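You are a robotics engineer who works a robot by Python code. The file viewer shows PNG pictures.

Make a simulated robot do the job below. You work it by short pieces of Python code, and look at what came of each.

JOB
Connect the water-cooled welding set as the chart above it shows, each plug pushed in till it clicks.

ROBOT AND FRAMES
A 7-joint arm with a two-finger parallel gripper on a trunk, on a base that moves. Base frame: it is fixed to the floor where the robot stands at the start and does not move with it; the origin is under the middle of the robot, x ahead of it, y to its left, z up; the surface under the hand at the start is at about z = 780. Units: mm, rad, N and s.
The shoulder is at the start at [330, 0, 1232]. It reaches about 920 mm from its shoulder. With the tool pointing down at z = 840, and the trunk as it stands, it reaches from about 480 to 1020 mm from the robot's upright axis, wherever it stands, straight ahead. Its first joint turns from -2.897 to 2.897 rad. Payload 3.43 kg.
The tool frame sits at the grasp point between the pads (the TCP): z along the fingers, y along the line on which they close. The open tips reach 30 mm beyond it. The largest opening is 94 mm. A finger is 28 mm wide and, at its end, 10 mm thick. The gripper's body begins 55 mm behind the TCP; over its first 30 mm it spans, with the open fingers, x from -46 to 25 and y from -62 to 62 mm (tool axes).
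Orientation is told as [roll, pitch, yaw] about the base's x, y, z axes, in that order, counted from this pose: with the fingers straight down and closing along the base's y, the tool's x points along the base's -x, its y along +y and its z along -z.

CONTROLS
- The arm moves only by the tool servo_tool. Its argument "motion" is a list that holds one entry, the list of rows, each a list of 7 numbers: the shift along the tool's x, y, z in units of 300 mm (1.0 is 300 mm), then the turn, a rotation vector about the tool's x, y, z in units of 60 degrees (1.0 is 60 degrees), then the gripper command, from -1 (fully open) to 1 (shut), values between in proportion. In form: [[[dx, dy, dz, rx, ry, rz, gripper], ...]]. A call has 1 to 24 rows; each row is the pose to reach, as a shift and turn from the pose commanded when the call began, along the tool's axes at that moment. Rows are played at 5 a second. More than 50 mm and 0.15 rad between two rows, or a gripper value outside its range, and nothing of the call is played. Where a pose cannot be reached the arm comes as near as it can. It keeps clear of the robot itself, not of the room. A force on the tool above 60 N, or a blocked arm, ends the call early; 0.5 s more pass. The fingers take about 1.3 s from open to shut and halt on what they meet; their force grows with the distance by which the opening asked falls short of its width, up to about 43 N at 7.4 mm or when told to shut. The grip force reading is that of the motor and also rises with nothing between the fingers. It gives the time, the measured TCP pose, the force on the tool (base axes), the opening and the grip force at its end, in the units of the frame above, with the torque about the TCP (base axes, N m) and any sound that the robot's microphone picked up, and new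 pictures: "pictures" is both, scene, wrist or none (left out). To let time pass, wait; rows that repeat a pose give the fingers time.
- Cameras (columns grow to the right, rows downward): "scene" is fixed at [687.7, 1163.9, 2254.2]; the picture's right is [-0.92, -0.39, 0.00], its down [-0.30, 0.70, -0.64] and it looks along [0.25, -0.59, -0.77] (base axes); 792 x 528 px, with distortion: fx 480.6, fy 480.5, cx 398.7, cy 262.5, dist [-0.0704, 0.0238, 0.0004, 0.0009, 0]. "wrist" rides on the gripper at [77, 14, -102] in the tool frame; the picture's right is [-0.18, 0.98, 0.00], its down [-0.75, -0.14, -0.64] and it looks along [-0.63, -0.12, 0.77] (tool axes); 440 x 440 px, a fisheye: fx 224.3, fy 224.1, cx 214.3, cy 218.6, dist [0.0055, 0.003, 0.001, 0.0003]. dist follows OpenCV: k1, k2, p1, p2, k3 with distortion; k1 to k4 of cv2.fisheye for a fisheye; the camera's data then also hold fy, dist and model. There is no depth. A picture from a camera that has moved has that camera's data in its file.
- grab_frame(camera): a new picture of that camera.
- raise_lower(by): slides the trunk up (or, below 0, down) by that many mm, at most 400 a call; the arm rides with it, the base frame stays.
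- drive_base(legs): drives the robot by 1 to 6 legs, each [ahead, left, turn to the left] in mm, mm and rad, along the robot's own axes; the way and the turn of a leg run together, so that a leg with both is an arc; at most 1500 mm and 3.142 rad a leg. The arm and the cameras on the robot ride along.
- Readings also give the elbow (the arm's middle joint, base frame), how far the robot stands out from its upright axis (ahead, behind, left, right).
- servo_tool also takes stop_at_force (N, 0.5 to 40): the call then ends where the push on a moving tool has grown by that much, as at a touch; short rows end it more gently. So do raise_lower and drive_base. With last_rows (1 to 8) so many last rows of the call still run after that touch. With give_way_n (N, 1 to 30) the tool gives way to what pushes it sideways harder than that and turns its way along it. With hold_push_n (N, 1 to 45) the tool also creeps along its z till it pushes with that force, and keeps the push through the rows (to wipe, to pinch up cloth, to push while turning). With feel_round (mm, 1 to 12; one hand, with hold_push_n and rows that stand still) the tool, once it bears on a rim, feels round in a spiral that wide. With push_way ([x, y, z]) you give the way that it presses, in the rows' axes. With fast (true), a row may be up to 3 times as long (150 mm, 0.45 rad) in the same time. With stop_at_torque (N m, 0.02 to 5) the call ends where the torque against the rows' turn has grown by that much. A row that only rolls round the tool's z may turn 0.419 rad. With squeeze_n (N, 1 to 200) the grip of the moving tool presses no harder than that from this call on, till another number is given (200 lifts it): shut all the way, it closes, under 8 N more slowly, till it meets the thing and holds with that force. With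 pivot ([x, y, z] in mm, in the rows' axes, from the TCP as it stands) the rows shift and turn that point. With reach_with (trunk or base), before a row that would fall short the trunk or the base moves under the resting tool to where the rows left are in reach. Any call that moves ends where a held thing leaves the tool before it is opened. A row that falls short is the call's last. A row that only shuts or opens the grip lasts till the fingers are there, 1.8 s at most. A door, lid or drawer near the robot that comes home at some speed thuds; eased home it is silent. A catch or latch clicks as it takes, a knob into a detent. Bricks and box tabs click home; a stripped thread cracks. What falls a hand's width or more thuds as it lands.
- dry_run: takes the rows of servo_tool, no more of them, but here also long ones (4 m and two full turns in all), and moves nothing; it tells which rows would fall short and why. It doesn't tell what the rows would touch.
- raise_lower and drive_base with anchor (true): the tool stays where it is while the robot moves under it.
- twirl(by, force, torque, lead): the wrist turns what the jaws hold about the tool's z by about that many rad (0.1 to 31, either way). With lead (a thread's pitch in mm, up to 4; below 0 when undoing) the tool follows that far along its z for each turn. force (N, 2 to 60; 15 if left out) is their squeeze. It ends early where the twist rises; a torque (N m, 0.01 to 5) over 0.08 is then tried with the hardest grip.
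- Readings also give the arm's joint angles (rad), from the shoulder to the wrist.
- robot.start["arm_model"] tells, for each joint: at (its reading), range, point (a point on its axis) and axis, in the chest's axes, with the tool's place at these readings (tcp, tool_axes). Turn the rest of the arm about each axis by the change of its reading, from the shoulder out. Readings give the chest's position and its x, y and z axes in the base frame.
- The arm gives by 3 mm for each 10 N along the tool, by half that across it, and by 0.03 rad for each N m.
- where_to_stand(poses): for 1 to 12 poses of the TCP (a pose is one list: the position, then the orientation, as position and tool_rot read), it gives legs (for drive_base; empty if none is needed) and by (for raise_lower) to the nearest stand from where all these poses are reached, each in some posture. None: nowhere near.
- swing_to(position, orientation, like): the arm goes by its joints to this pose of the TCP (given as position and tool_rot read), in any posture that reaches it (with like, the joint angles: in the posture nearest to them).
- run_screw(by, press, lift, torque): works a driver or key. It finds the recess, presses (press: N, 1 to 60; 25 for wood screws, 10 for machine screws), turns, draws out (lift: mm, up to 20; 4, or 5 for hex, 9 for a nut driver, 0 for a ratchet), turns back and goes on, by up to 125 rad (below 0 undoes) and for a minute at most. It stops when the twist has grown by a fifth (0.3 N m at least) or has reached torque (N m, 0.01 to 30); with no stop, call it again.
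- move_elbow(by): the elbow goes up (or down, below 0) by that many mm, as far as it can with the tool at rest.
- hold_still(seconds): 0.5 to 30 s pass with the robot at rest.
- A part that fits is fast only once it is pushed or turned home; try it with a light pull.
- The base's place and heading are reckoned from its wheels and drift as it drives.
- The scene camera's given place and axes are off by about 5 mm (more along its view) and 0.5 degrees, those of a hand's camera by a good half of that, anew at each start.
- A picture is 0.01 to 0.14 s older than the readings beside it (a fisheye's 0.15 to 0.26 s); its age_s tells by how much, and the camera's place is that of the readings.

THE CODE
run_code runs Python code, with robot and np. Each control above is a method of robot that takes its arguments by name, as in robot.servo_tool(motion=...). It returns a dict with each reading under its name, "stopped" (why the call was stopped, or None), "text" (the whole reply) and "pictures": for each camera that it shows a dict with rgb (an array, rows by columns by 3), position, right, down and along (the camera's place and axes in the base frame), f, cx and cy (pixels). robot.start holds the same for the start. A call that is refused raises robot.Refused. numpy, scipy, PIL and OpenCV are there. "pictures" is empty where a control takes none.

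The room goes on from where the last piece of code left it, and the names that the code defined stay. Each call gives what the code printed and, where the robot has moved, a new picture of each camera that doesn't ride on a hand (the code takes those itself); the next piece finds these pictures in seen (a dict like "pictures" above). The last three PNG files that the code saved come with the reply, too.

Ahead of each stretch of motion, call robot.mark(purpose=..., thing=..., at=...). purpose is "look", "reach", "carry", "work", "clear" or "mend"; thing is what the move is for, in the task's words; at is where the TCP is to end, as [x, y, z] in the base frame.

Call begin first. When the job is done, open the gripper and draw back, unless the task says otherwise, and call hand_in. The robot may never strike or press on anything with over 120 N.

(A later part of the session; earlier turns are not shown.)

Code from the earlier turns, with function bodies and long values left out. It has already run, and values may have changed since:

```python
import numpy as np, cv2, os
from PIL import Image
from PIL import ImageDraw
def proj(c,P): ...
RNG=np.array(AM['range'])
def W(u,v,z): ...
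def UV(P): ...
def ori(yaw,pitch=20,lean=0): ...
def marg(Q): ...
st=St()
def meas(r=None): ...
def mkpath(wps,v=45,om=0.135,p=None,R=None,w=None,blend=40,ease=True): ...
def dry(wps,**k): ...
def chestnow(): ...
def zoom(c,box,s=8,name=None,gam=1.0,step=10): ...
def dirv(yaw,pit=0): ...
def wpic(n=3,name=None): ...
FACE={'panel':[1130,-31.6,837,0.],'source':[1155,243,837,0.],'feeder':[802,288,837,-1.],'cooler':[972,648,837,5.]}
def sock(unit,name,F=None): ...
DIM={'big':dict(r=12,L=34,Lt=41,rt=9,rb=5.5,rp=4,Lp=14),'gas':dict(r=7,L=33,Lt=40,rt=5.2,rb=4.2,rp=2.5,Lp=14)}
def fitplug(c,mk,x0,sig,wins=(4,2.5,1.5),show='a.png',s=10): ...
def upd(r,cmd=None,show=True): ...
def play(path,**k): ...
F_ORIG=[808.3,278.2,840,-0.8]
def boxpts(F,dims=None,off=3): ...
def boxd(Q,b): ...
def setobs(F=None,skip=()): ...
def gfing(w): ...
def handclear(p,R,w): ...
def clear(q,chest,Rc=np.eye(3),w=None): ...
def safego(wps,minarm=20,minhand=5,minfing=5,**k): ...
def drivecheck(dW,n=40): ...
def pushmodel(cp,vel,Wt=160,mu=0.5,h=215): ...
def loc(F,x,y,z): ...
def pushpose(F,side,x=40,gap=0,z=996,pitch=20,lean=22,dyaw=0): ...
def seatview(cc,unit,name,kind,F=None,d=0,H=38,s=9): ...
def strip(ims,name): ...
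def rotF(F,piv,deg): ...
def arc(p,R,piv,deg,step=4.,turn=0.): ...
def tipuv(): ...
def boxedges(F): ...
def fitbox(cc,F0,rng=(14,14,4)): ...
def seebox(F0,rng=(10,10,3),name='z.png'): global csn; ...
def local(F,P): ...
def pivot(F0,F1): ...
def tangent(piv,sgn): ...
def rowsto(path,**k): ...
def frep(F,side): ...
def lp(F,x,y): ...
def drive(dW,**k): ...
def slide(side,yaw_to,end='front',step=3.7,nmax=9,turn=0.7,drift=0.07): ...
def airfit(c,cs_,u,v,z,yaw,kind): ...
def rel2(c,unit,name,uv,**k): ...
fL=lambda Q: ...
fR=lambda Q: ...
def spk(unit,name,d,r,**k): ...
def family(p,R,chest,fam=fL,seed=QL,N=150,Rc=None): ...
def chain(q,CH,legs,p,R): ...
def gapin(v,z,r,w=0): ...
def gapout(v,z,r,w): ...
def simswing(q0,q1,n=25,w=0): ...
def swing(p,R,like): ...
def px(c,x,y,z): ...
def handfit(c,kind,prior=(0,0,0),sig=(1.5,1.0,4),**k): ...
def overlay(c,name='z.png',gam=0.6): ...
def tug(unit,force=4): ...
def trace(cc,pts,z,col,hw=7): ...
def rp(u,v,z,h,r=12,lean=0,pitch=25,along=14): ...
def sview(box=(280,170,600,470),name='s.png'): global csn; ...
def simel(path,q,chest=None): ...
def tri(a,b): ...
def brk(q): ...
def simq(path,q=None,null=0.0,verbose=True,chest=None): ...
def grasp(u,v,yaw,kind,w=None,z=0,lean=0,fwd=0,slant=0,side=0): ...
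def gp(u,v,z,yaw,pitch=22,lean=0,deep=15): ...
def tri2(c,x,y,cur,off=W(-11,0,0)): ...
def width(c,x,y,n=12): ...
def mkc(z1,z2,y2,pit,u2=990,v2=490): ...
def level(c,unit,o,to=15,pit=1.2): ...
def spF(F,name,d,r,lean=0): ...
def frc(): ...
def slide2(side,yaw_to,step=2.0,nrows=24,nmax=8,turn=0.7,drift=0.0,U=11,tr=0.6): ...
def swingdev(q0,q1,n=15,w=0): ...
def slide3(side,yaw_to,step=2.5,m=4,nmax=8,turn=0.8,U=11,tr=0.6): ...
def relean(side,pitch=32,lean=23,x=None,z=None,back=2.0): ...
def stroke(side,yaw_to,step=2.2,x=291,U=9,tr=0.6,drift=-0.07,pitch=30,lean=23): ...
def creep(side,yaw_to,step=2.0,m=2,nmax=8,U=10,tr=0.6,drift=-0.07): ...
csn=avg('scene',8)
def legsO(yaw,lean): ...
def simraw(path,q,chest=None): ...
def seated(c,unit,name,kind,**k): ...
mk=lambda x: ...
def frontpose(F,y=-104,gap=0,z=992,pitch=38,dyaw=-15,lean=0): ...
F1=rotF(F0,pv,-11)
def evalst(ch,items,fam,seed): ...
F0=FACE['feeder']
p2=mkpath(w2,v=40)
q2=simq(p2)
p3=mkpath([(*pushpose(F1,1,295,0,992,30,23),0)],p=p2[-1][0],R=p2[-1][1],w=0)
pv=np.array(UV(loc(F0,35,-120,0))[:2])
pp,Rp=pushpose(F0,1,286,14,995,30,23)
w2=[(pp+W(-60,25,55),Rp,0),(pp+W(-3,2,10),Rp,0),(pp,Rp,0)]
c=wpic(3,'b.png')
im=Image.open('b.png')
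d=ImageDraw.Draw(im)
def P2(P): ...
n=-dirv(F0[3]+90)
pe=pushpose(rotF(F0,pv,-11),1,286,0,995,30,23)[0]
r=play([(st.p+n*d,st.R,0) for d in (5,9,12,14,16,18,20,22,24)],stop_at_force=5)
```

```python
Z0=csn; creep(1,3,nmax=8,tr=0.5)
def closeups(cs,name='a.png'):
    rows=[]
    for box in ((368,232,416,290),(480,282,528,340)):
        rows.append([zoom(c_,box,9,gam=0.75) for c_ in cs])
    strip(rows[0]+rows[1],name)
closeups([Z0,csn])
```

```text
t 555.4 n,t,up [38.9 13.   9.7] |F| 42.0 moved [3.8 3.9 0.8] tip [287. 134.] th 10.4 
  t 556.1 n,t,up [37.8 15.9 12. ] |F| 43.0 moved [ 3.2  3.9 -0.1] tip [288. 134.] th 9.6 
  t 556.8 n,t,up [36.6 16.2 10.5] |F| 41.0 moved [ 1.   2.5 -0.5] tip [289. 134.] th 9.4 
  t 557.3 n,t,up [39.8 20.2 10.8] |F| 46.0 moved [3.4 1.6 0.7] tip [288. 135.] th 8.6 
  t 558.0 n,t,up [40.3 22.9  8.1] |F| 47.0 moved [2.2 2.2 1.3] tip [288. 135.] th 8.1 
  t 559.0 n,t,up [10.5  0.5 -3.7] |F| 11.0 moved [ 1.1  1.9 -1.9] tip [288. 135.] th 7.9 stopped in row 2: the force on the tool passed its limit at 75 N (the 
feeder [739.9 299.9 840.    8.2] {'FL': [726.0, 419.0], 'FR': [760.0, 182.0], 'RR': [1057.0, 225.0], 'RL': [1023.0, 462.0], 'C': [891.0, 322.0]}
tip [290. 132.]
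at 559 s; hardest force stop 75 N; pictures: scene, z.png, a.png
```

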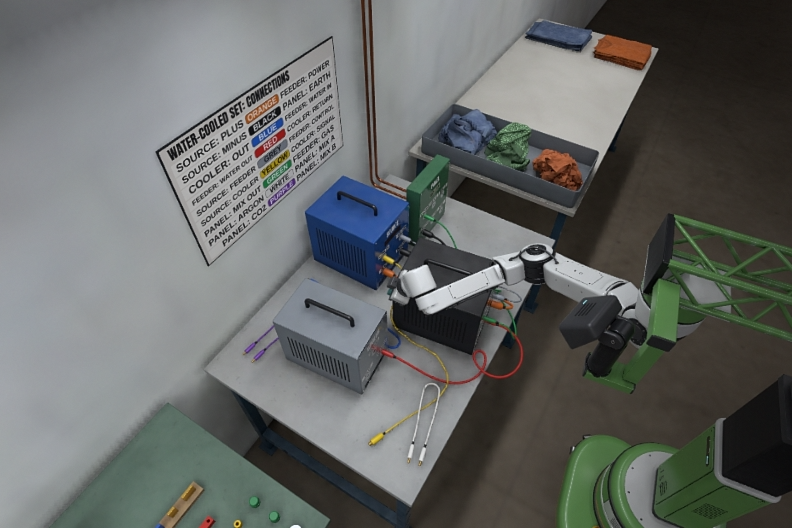

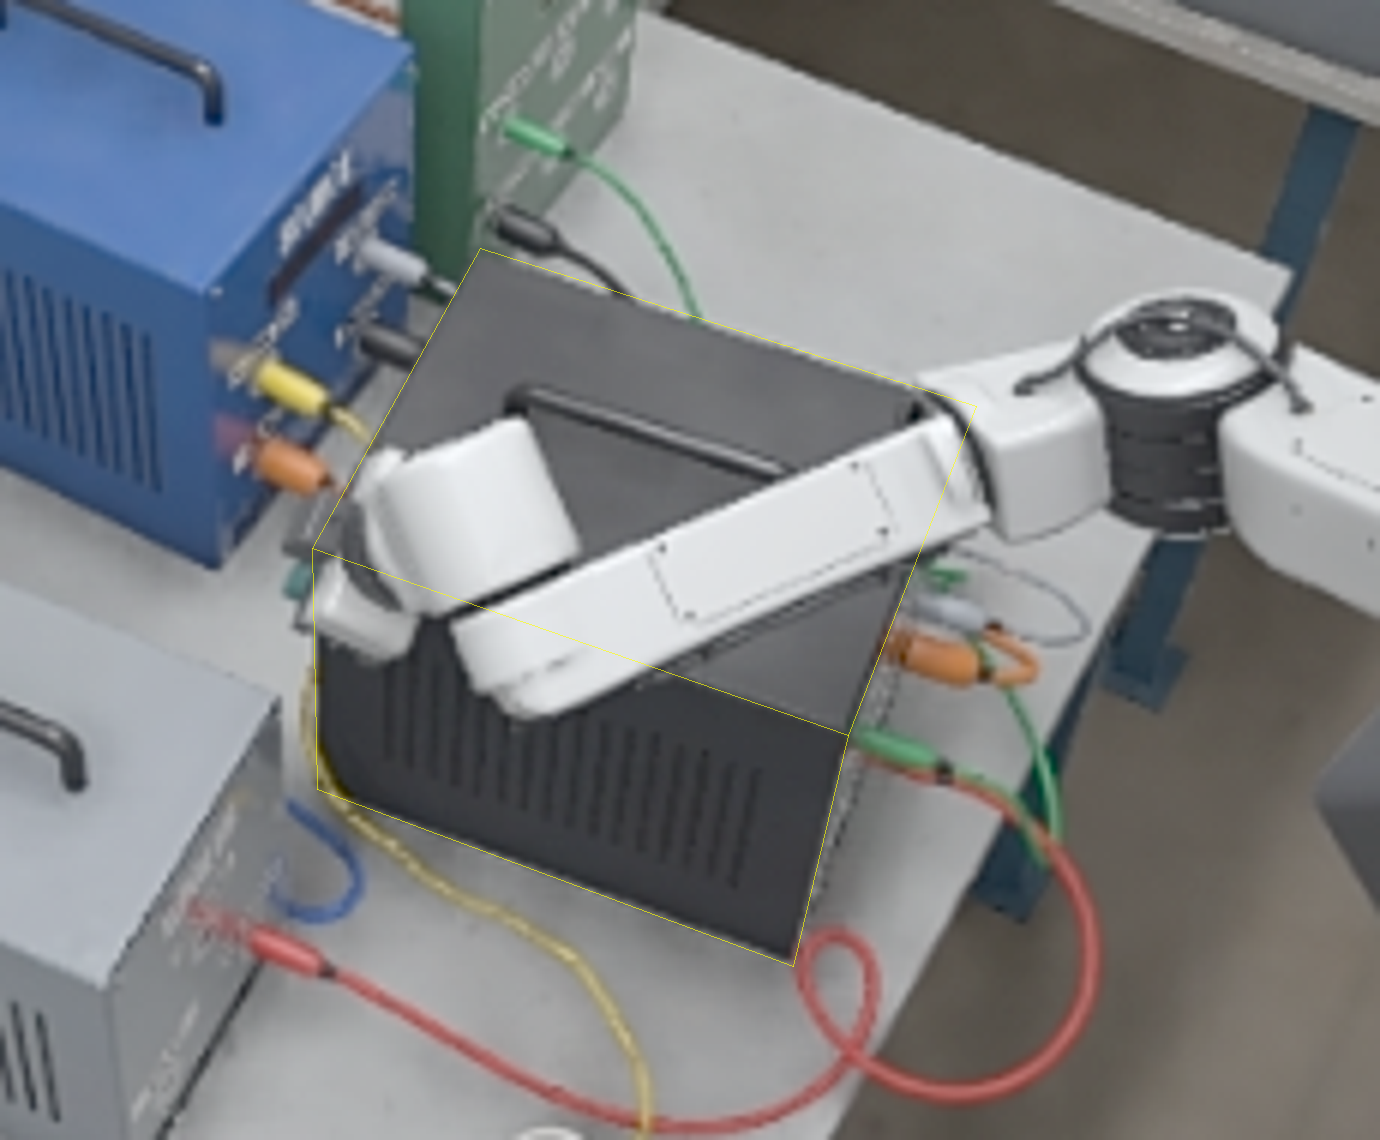

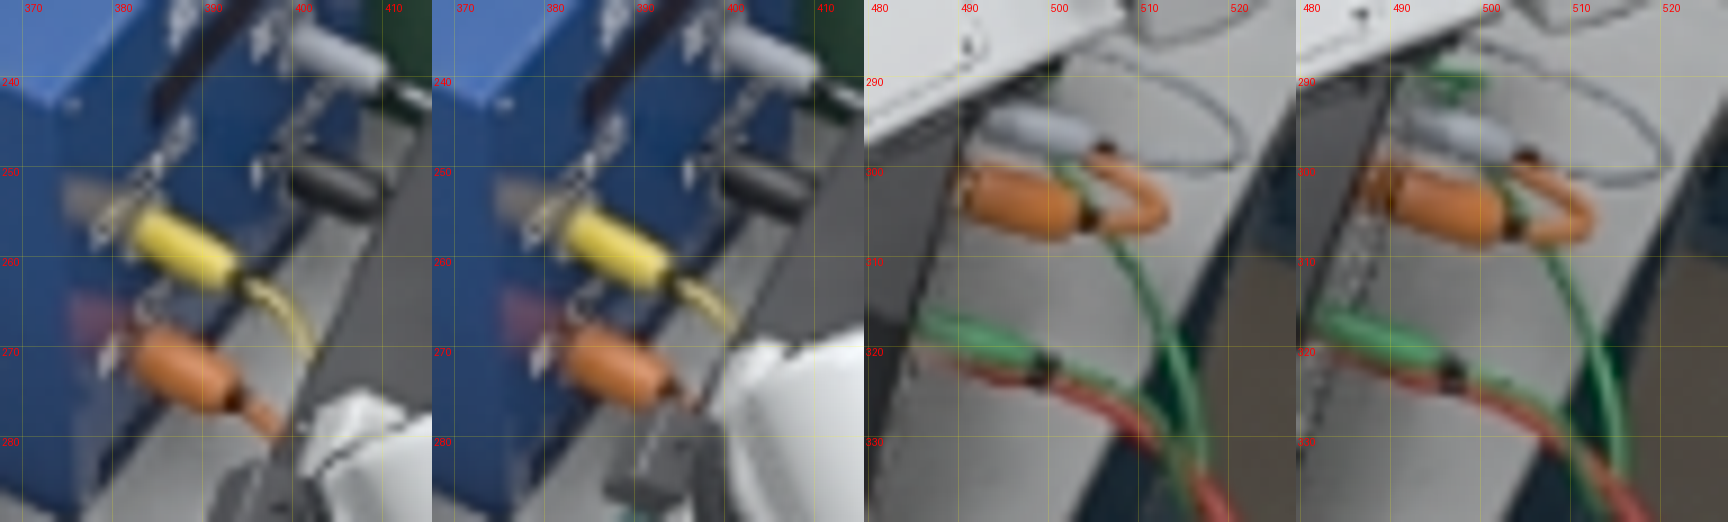

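```python
c=wpic(3,'b.png'); print(st.r['text']); print(handclear(*meas(),0))
```

```text
time_s: 559.0
position: [1057.0, 338.2, 1020.6]
tool_rot: [-0.357, -0.467, 0.215]
contact_force: [-0.6, 10.5, 3.7]
ft_torque: [0.2, 0.02, 0.04]
grip_width: 0.0
finger_force: 33.3
joint angles: [0.705, 1.18, -1.656, 1.504, 0.609, -1.344, 0.81]
elbow: [669.3, 204.8, 1209.0]
joints allow a turn about the tool's z of: [2.793, -4.363]
trunk travel left (down, up): [-546.0, 64.0]
robot x, y, heading: [56.0, 395.6, 0.008]
stands out: [1028.0, 450.0, 329.0, 343.0]
chest position: [386.4, 395.6, 1350.3]
chest axes: [[1.0, 0.0037, -0.0001], [-0.0037, 1.0, -0.0004], [0.0001, 0.0004, 1.0]]
stops so far: 4, the hardest at 75 N
stopped in row 2: the force on the tool passed its limit at 75 N (the readings are from after the stop); the commanded pose is now the measured one
{'body': (22, 'feeder'), 'cam': (49, 'feeder'), 'fing': (0, 'feeder')}
at 559 s; pictures: b.png
```

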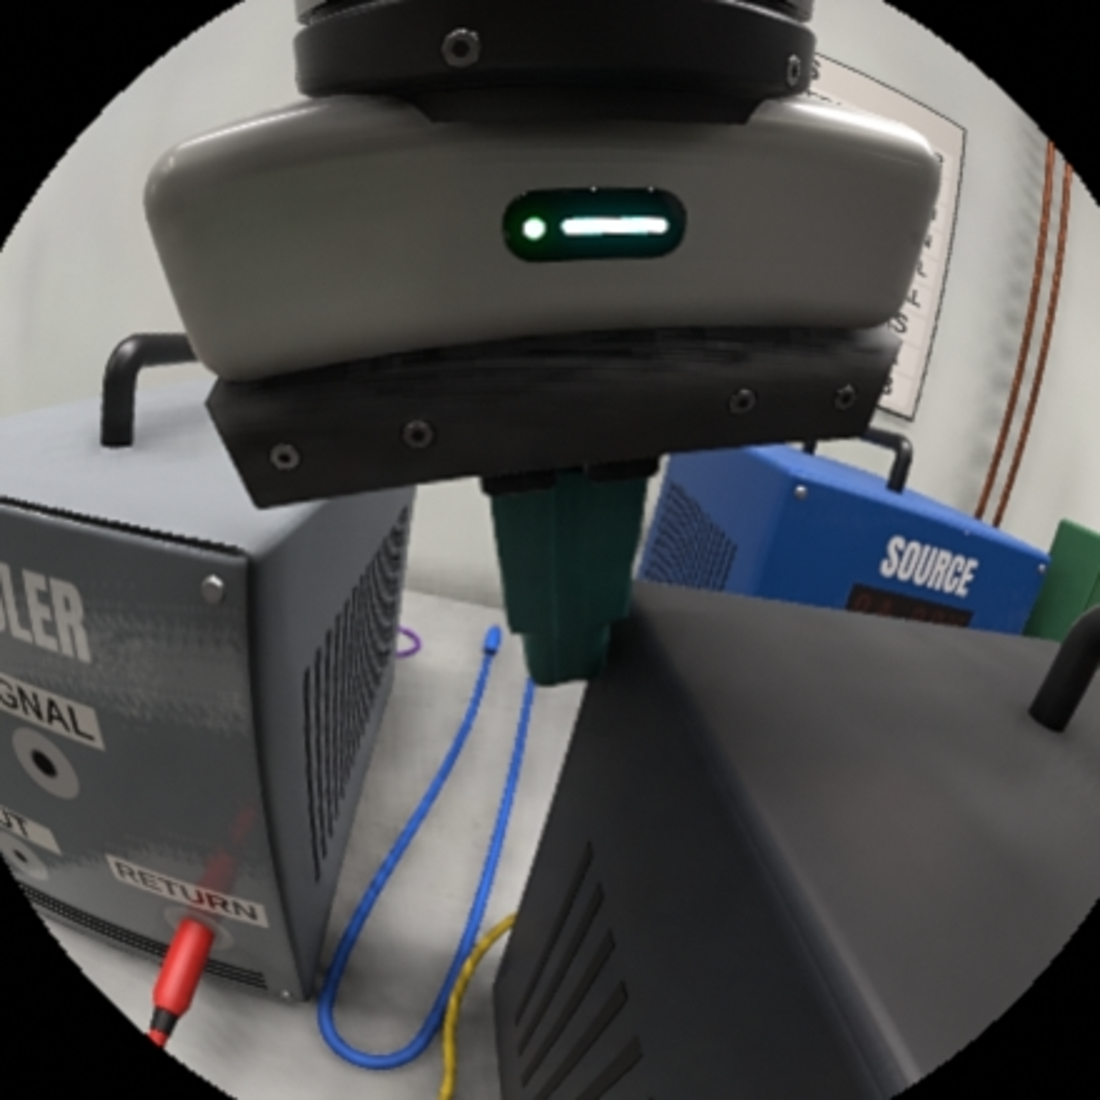

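```python
creep(1,3.5,step=1.4,nmax=10,tr=0.45); closeups([Z0,csn])
```

```text
t 560.0 n,t,up [21.7 13.4  4.1] |F| 26.0 moved [-0.   0.2 -0.1] tip [290. 132.] th 8.2 
  t 560.6 n,t,up [32.1 18.8  3.5] |F| 37.0 moved [ 0.2 -2.   0.2] tip [288. 132.] th 8.2 
  t 561.1 n,t,up [35.4 15.6  7.8] |F| 39.0 moved [-0.  -0.1  0.1] tip [288. 132.] th 8.2 
  t 561.8 n,t,up [39.  20.4  8.4] |F| 45.0 moved [0.3 0.1 0.1] tip [288. 132.] th 8.2 
  t 562.5 n,t,up [41.7 19.2  6.7] |F| 46.0 moved [-0.2  1.7  0.3] tip [290. 132.] th 8.2 
  t 563.2 n,t,up [41.1 21.4  7.5] |F| 47.0 moved [2.  2.4 0.5] tip [290. 133.] th 7.7 
  t 563.9 n,t,up [41.6 19.5 10.4] |F| 47.0 moved [2.4 0.7 0.6] tip [288. 133.] th 7.2 
  t 564.6 n,t,up [43.  22.2  6.3] |F| 49.0 moved [ 1.5  2.6 -1.2] tip [290. 133.] th 6.9 
  t 565.1 n,t,up [40.5 14.3 14.1] |F| 45.0 moved [3.4 3.  0.3] tip [289. 134.] th 6.1 
  t 565.6 n,t,up [45.  23.7  1.6] |F| 51.0 moved [0.2 0.1 0. ] tip [289. 134.] th 6.1 
feeder [743.2 301.6 840.    6. ] {'FL': [734.0, 421.0], 'FR': [759.0, 183.0], 'RR': [1057.0, 214.0], 'RL': [1032.0, 453.0], 'C': [895.0, 318.0]}
tip [290. 133.]
at 566 s; pictures: scene, z.png, a.png
```

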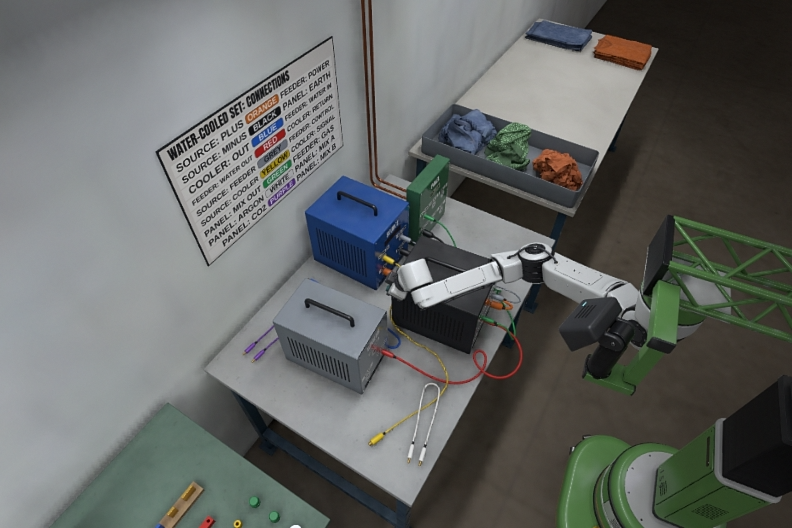

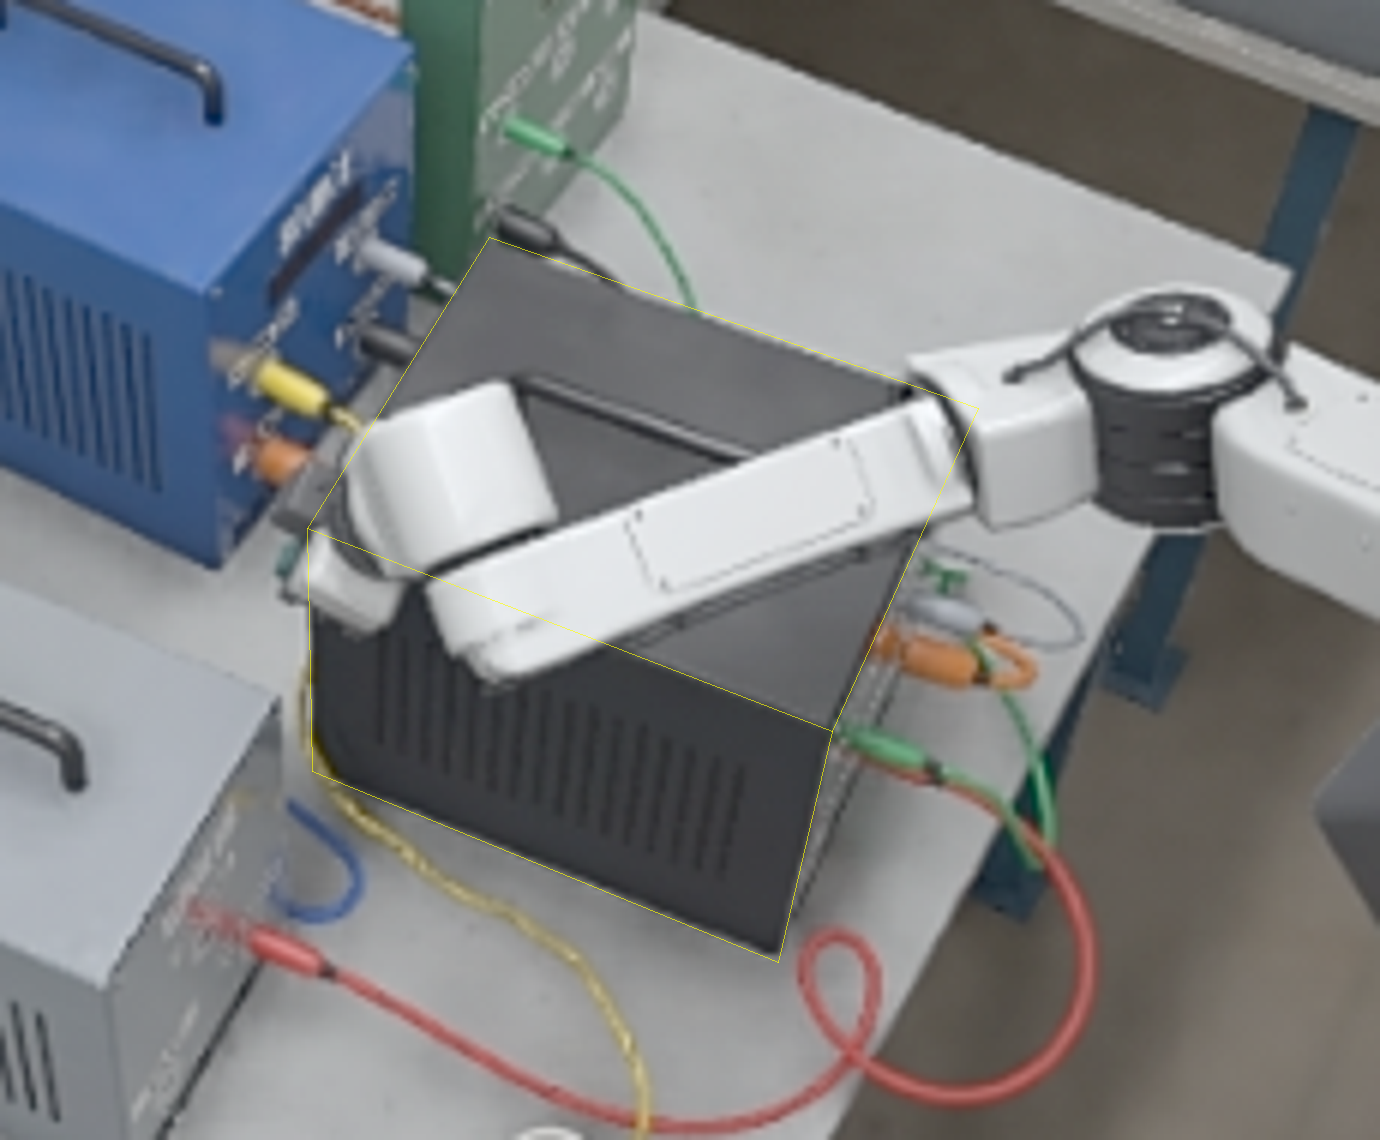

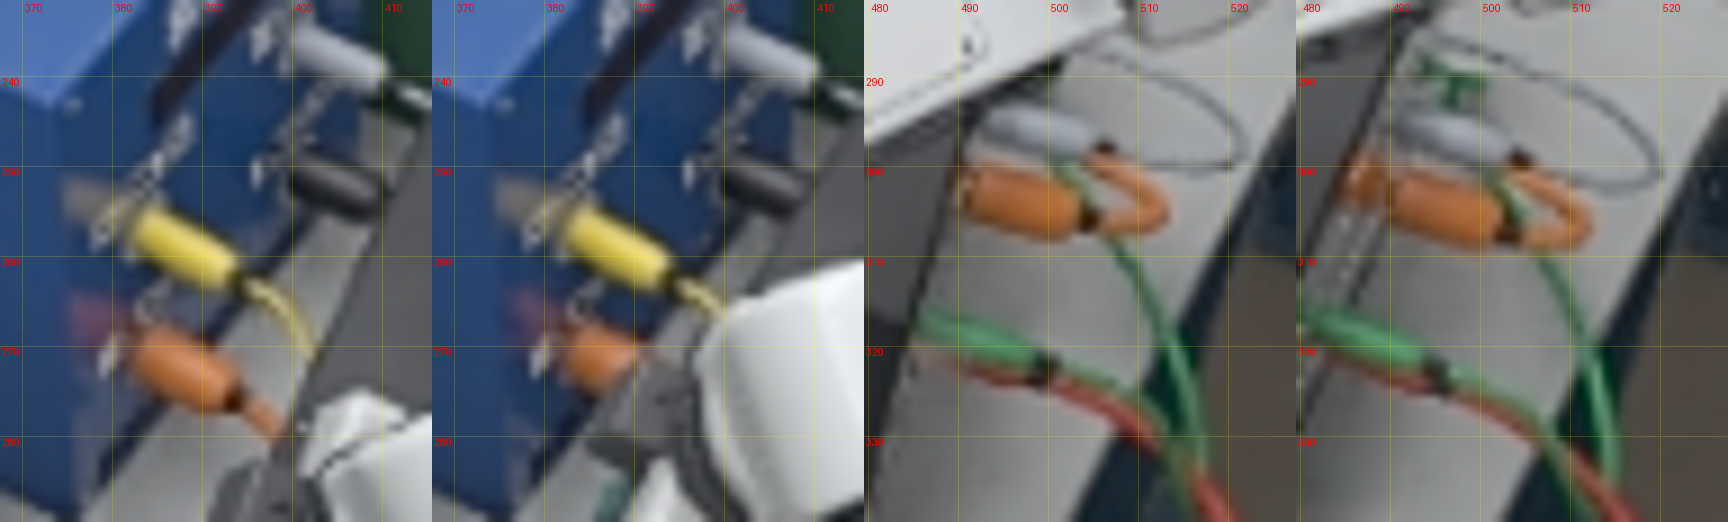

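```python
F=FACE['feeder']; pm,Rm=meas(); nl=dirv(F[3]+90)
pl=W(1080,400,1095); Rl=ori(-75,22,0)
robot.mark(purpose='look',thing='cables between the feeder and the source',at=[float(x) for x in pl])
wps=[(pm+nl*8,Rm,0),(pm+nl*10+[0,0,60],ori(-5,27,-12),0),(pl,Rl,0)]
path=mkpath(wps,v=30,blend=10); simq(path)
if st.sim[0]>30 and st.sim[1]>10 and st.sim[2]>0.1:
    r=play(path); c=wpic(4,'b.png')
```

```text
14 rows; end q [ 0.23  1.53 -2.    0.47  1.54 -1.38  1.71] elb [ 693.  453. 1321.] arm (94, 'fh', 'elb', 0) hand (25, 'feeder', 'body', 0) fing (-10, 'feeder', 0) margin (0.23, 'j4', 12) err 25.9
t569.7 S [1079.9  384.8 1069.5] F [ 0.  -0.3 -0.6] M [0.03 0.01 0.02] w 0.0 0.1 q [ 0.17  1.47 -1.76  0.37  1.26 -1.4   1.52] elb [ 690.  477. 1304.] sh [ 323.  452. 1348.] clr (172, 'fore', 'ch') |  ['out of reach, approached as far as the arm can: row 13 (row ', 'stops so far: 4, the hardest at 75 N']
at 570 s; pictures: scene, b.png
```

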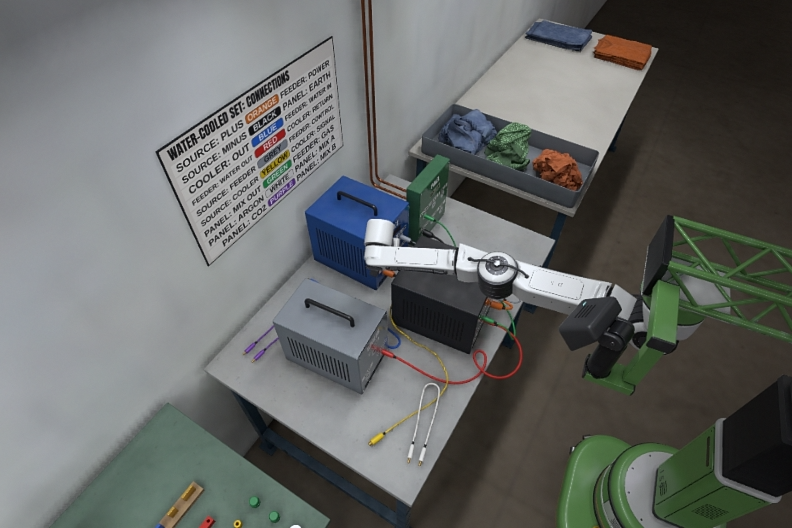

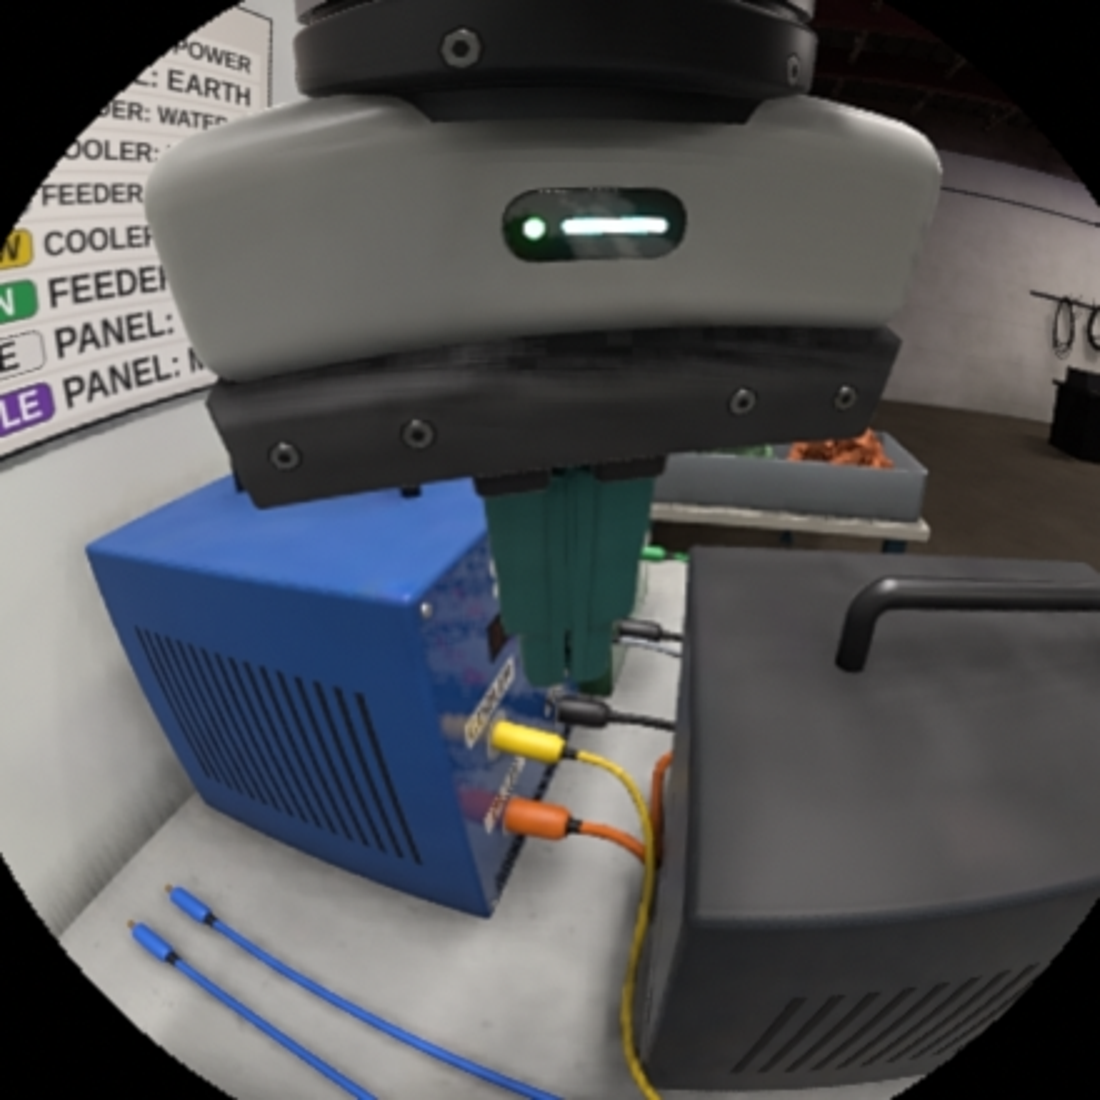

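```python
Image.fromarray((255*(c['rgb'][::-1,::-1]/255.)**0.7).astype(np.uint8)).crop((185,240,295,380)).resize((990,1260),Image.BICUBIC).save('a.png')
CG=c
for nm,(x,y) in dict(boot=(580,826),bend=(652,862),mid=(657,810),corner=(666,758)).items():
    print(nm,[px(c,x,y,z).round().tolist() for z in (790,815,840)])
```

```text
boot [[1112.0, 260.0, 790.0], [1107.0, 278.0, 815.0], [1101.0, 296.0, 840.0]]
bend [[1050.0, 282.0, 790.0], [1049.0, 298.0, 815.0], [1047.0, 315.0, 840.0]]
mid [[1056.0, 230.0, 790.0], [1054.0, 250.0, 815.0], [1052.0, 270.0, 840.0]]
corner [[1058.0, 169.0, 790.0], [1056.0, 193.0, 815.0], [1054.0, 217.0, 840.0]]
at 570 s; pictures: a.png
```

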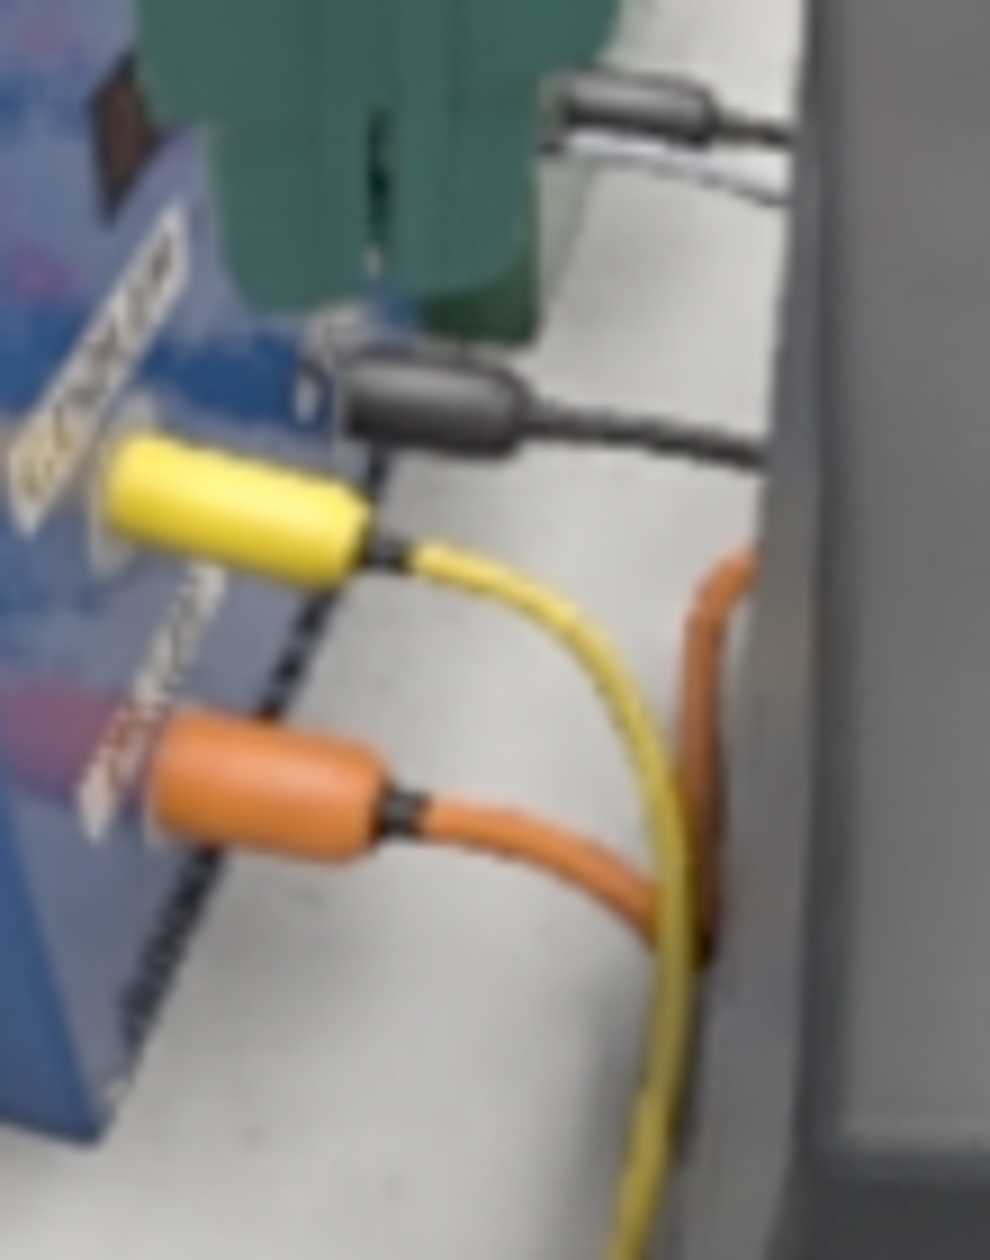

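```python
ims=[]
for nm,k in (('PLUS','or'),('COOLER','sig'),('MINUS','big')):
    s=W(*sock('source',nm)); y=FACE['source'][3]; a=dirv(y); b=dirv(y+90)
    mk=lambda x:(s+a*x[0]+b*x[1]+[0,0,x[2]],dirv(y+x[3],x[4]),DIM[k]); x,im,e=fitplug(c,mk,[0,0,0,0,0],[4,4,1,4,4]); print(nm,'depth,left,up,yaw,pitch',x.round(1),round(e,2)); ims.append(im.resize((im.width*2//3,im.height*2//3)))
strip(ims,'a.png')
print('blue',px(c,171,889,788),px(c,214,920,788),px(c,134,926,788),px(c,177,963,788))
for P in ((695,918),(690,549)): print(px(c,*P,1018))
```

```text
PLUS depth,left,up,yaw,pitch [ 0.2 -3.4  0.2  2.4  0.6] 0.5
COOLER depth,left,up,yaw,pitch [-2.  -3.8 -0.3 -3.1  2.8] 0.43
MINUS depth,left,up,yaw,pitch [-2.2 -3.2 -0.3  3.2  0.9] 0.97
blue [1399.64132975  452.79644527  788.        ] [1343.24694166  453.82081949  788.        ] [1403.63966698  500.14505249  788.        ] [1345.23694402  501.68173733  788.        ]
[1022.75346766  449.87925039 1018.        ]
[1049.30945776  219.16268323 1018.        ]
at 570 s; pictures: a.png
```

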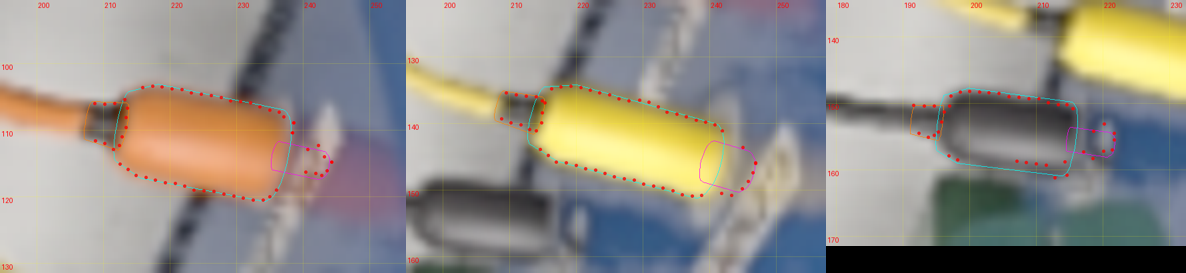

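```python
F=FACE['feeder']; pf,Rf=frontpose(F,y=-96,gap=14,z=988,pitch=36,dyaw=-15)
robot.mark(purpose='reach',thing='front right corner of the feeder, to slide it back to its place',at=[float(x) for x in pf])
wps=[(W(1020,385,1125),ori(-55,24,0),0),(W(790,250,1125),ori(-20,32,0),0),(pf+W(-12,0,70),Rf,0),(pf,Rf,0)]
path=mkpath(wps,v=45,blend=30); simq(path); print(UV(pf))
```

```text
BRACKET (35, 1) 13 rows; end q [-2.86  2.16 -1.03  0.03  1.5  -1.22 -3.  ] elb [  24.  463. 1572.] arm (198, 'ch', 'wristax', 0) hand (43, 'feeder', 'body', 12) fing (12, 'feeder', 12) margin (0.0, 'j1', 4) err 1616.9
[ 711.39687071  206.35498989 1012.27050983]
at 570 s; pictures: none, as the robot has not moved
```

```python
st.p,st.R=meas(); print(UV(st.p))
wps=[(W(1010,410,1100),ori(-55,26,0),0),(W(900,380,1125),ori(-35,30,0),0),(W(770,250,1120),ori(-18,34,0),0),(pf+W(-12,0,60),Rf,0),(pf,Rf,0)]
path=mkpath(wps,v=42,blend=30); q=simq(path)
```

```text
[1066.66967136  413.25608341 1095.5       ]
BRACKET (34, 1) 14 rows; end q [-2.86  2.16 -1.23  0.03  1.3  -1.33 -3.  ] elb [  20.  460. 1566.] arm (205, 'ch', 'wristax', 0) hand (43, 'feeder', 'body', 13) fing (12, 'feeder', 13) margin (0.0, 'j1', 4) err 1625.1
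at 570 s; pictures: none, as the robot has not moved
```

```python
print(RNG); q=np.array(st.r['joint angles']); ch,Rc=chestnow(); print(marg(q))
print(dry(path))
```

```text
[[-2.86234  2.86234]
 [-1.15192  2.16421]
 [-2.56563  2.56563]
 [ 0.03491  2.56563]
 [-2.86234  2.86234]
 [-2.00713  2.00713]
 [-3.00197  3.00197]]
0.33909
every row is in reach
{'stopped': None, 'text': 'every row is in reach', 'every row is in reach': '', 'pictures': {}}
at 570 s; pictures: scene
```

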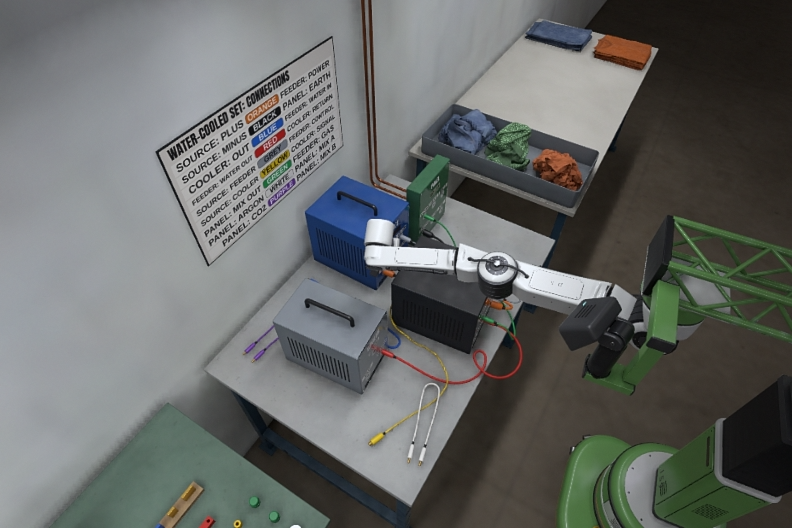

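```python
q0=np.array(st.r['joint angles']); q0[3]=0.8; q0[0]+=0.15
q=simq(path,q=q0)
if st.sim[0]>30 and st.sim[1]>15 and st.sim[3]<3 and st.sim[2]>0.1:
    r=play(path+[path[-1]]); c=wpic(3,'b.png')
```

```text
14 rows; end q [ 1.85  1.45 -2.2   2.28  0.4  -0.86  1.2 ] elb [ 299.   86. 1280.] arm (179, 'feeder', 'wristax', 13) hand (43, 'feeder', 'body', 13) fing (12, 'feeder', 13) margin (0.16, 'j4', 10) err 0.0
t574.0 S [744.4 201.9 992.9] F [ 0.1 -1.1 -0.1] M [-0.01 -0.    0.01] w 0.0 0.1 q [ 1.96  1.21 -2.07  2.3   0.48 -1.05  0.92] elb [ 269.  111. 1198.] sh [ 321.  451. 1349.] clr (181, 'wristax', 'feeder') |  ['stops so far: 4, the hardest at 75 N']
at 574 s; pictures: scene, b.png
```

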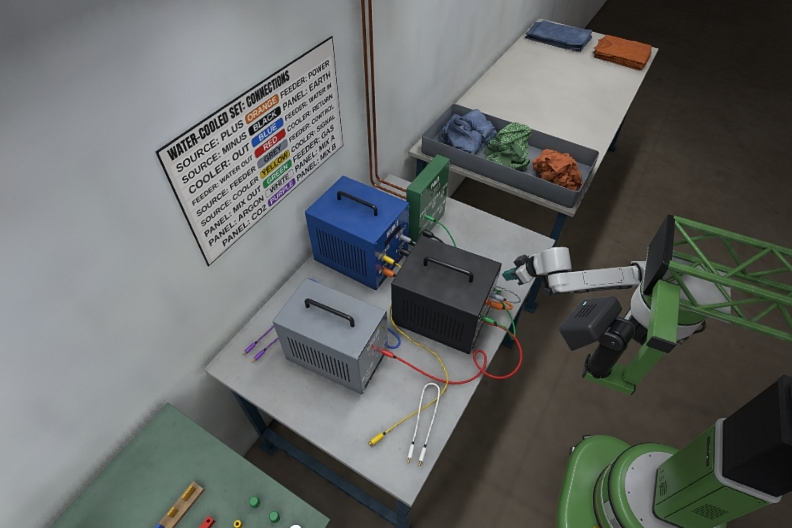

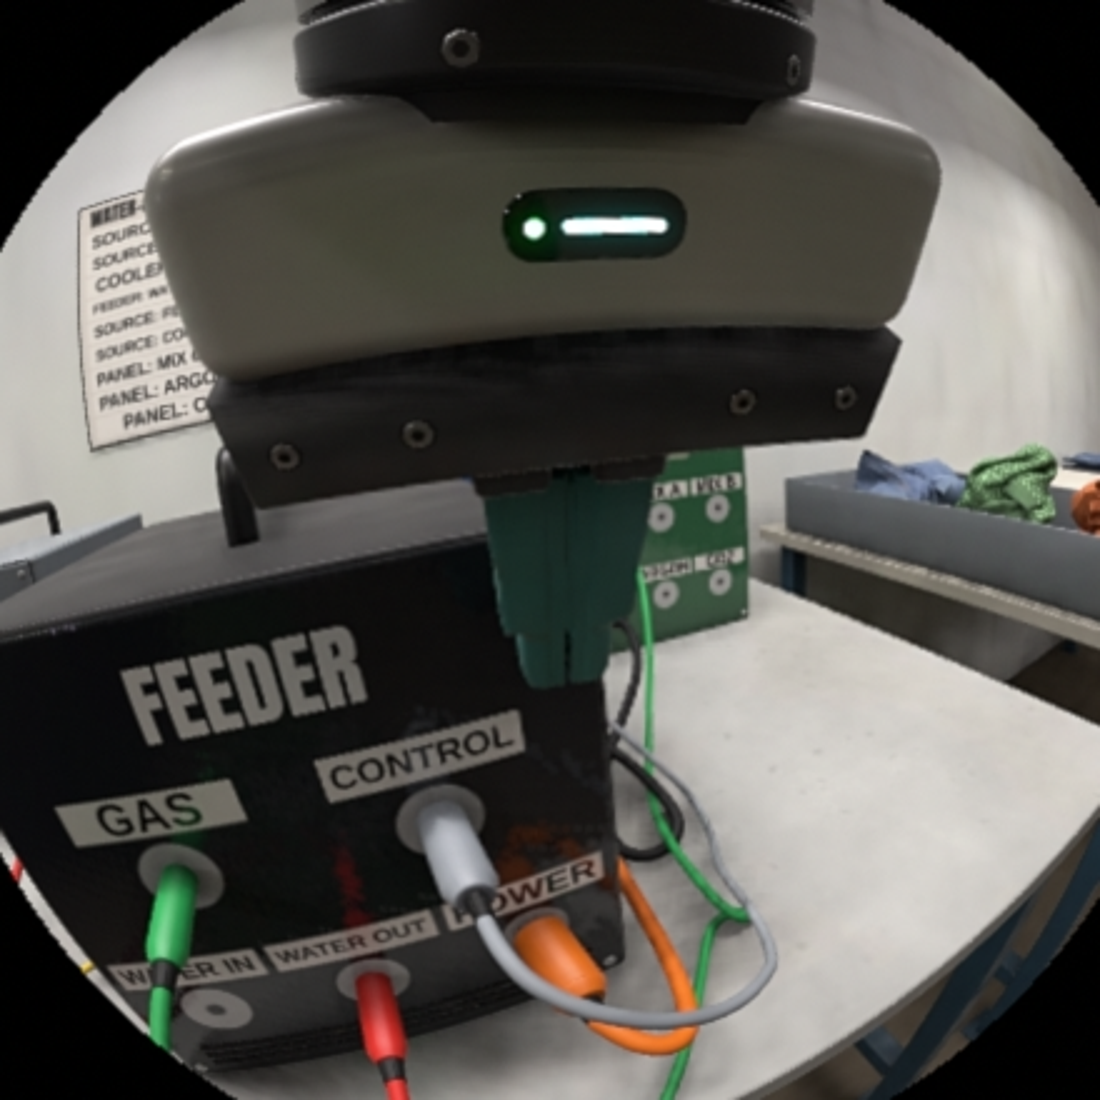

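```python
def creepF(yaw_to,step=1.5,m=2,nmax=8,U=8,tr=0.5,fmax=51,K=(1.9,2.4,3.0),pv=(290,115)):
    F=FACE['feeder']; upv=np.array([0,0,1.]); piv=np.array(UV(loc(F,*pv,0))[:2])
    def ax(F): return dirv(F[3]),-dirv(F[3]+90)
    def fr(F): f=-np.array(st.r['contact_force']); n,t=ax(F); return np.array([f@n,f@t,f[2]])
    if fr(F)[0]<12: st.p,st.R=meas()
    for i in range(nmax):
        rem=yaw_to-F[3]
        if rem<0.3: break
        f=fr(F); f0=np.linalg.norm(f); n,t=ax(F); t0=tipuv(); rad=np.linalg.norm(t0[:2]-piv); load=f0<31
        if load:
            g=min(30,f[0]+16); d=np.clip((np.array([g,g*tr,U*g/34])-f)/K,[0,-3,-3],[10,5,2.5]); dp=n*d[0]+t*d[1]+upv*d[2]; k=int(np.ceil(np.linalg.norm(dp)/3.5)); rows=[(st.p+dp*(j+1)/k,st.R,0) for j in range(k)]
        else:
            cor=t*np.clip((tr*f[0]-f[1])/K[1]*0.6,-2.5,1.2)+upv*np.clip((U-f[2])/K[2]*0.5,-2,1.0 if t0[2]<1000 else 0); ar=arc(st.p,st.R,piv,min(rem,np.degrees(m*step/rad)),step,turn=0.5)
            rows=[(p+cor*(j+1)/len(ar),R,0) for j,(p,R,w) in enumerate(ar)]
        r=rowsto(rows); mv=tipuv()-t0
        if not load: F=rotF(F,piv,np.degrees(max(0,UV(n)[:2]@mv[:2])/(pv[1]-local(F,t0)[1])))
        print('  t',r['time_s'],'n,t,up',fr(F).round(1),'|F|',np.linalg.norm(fr(F)).round(),'moved',np.round([UV(n)@mv,UV(t)@mv,mv[2]],1),'tip',local(F,tipuv()).round(),round(tipuv()[2]),'th',round(F[3],1),(r['stopped'] or '')[:70])
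        if r['stopped'] or local(F,tipuv())[1]<-110 or tipuv()[2]>1006 or np.linalg.norm(fr(F))>fmax: break
    FACE['feeder']=seebox(F,rng=(8,8,2.5)); setobs(); print('tip',local(FACE['feeder'],tipuv()).round(),'off start',np.linalg.norm(boxpts(FACE['feeder'])['C']-boxpts(F_ORIG)['C']).round(1))
F=FACE['feeder']; n=dirv(F[3]); pe=frontpose(rotF(F,np.array(UV(loc(F,290,115,0))[:2]),10),y=-96,z=988)[0]
robot.mark(purpose='work',thing='slide the feeder back to its place',at=[float(x) for x in pe])
r=play([(st.p+n*d,st.R,0) for d in (4,7,9,11,13,15,17,19,21,23)],stop_at_force=5)
print(local(F,tipuv()).round(1),tipuv()[2])
if r['stopped']: creepF(15,nmax=8)
```

```text
t575.9 S [756.1 204.2 993.2] F [ 0.2 -0.6  0.5] M [0.01 0.02 0.01] w 0.0 0.0 q [ 1.92  1.2  -2.05  2.28  0.48 -1.05  0.92] elb [ 282.  113. 1197.] sh [ 321.  451. 1349.] clr (173, 'wristax', 'feeder') | stopped in row 7: the force on the tool changed by as much as was asked; th ['stops so far: 4, the hardest at 75 N']
[-17.8 -93.5] 988.4124156274854
  t 576.6 n,t,up [27.2  7.1 -1.5] |F| 28.0 moved [ 0.1  1.1 -0.1] tip [-18. -95.] 988 th 6.0 
  t 577.3 n,t,up [32.1 12.7  3.4] |F| 35.0 moved [-0.3 -0.9  0.6] tip [-18. -94.] 989 th 6.0 
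  t 578.0 n,t,up [39.3 18.6  4.5] |F| 44.0 moved [-0.6  0.6 -0.4] tip [-19. -94.] 989 th 6.0 
  t 578.9 n,t,up [40.3 21.   5.3] |F| 46.0 moved [ 0.2  2.1 -1.7] tip [-19. -96.] 987 th 6.0 
  t 579.7 n,t,up [42.7 21.1  5.5] |F| 48.0 moved [2.7 2.6 1.5] tip [-19. -95.] 988 th 6.8 
  t 580.7 n,t,up [ 7.6  2.3 -1.4] |F| 8.0 moved [ 1.3  3.1 -0.7] tip [-19. -96.] 988 th 7.1 stopped in row 2: the force on the tool passed its limit at 76 N (the 
feeder [744.4 295.7 840.    7.1] {'FL': [733.0, 415.0], 'FR': [762.0, 177.0], 'RR': [1060.0, 214.0], 'RL': [1030.0, 452.0], 'C': [896.0, 315.0]}
tip [-17. -96.] off start 75.6
at 581 s; hardest force stop 76 N; pictures: scene, z.png
```

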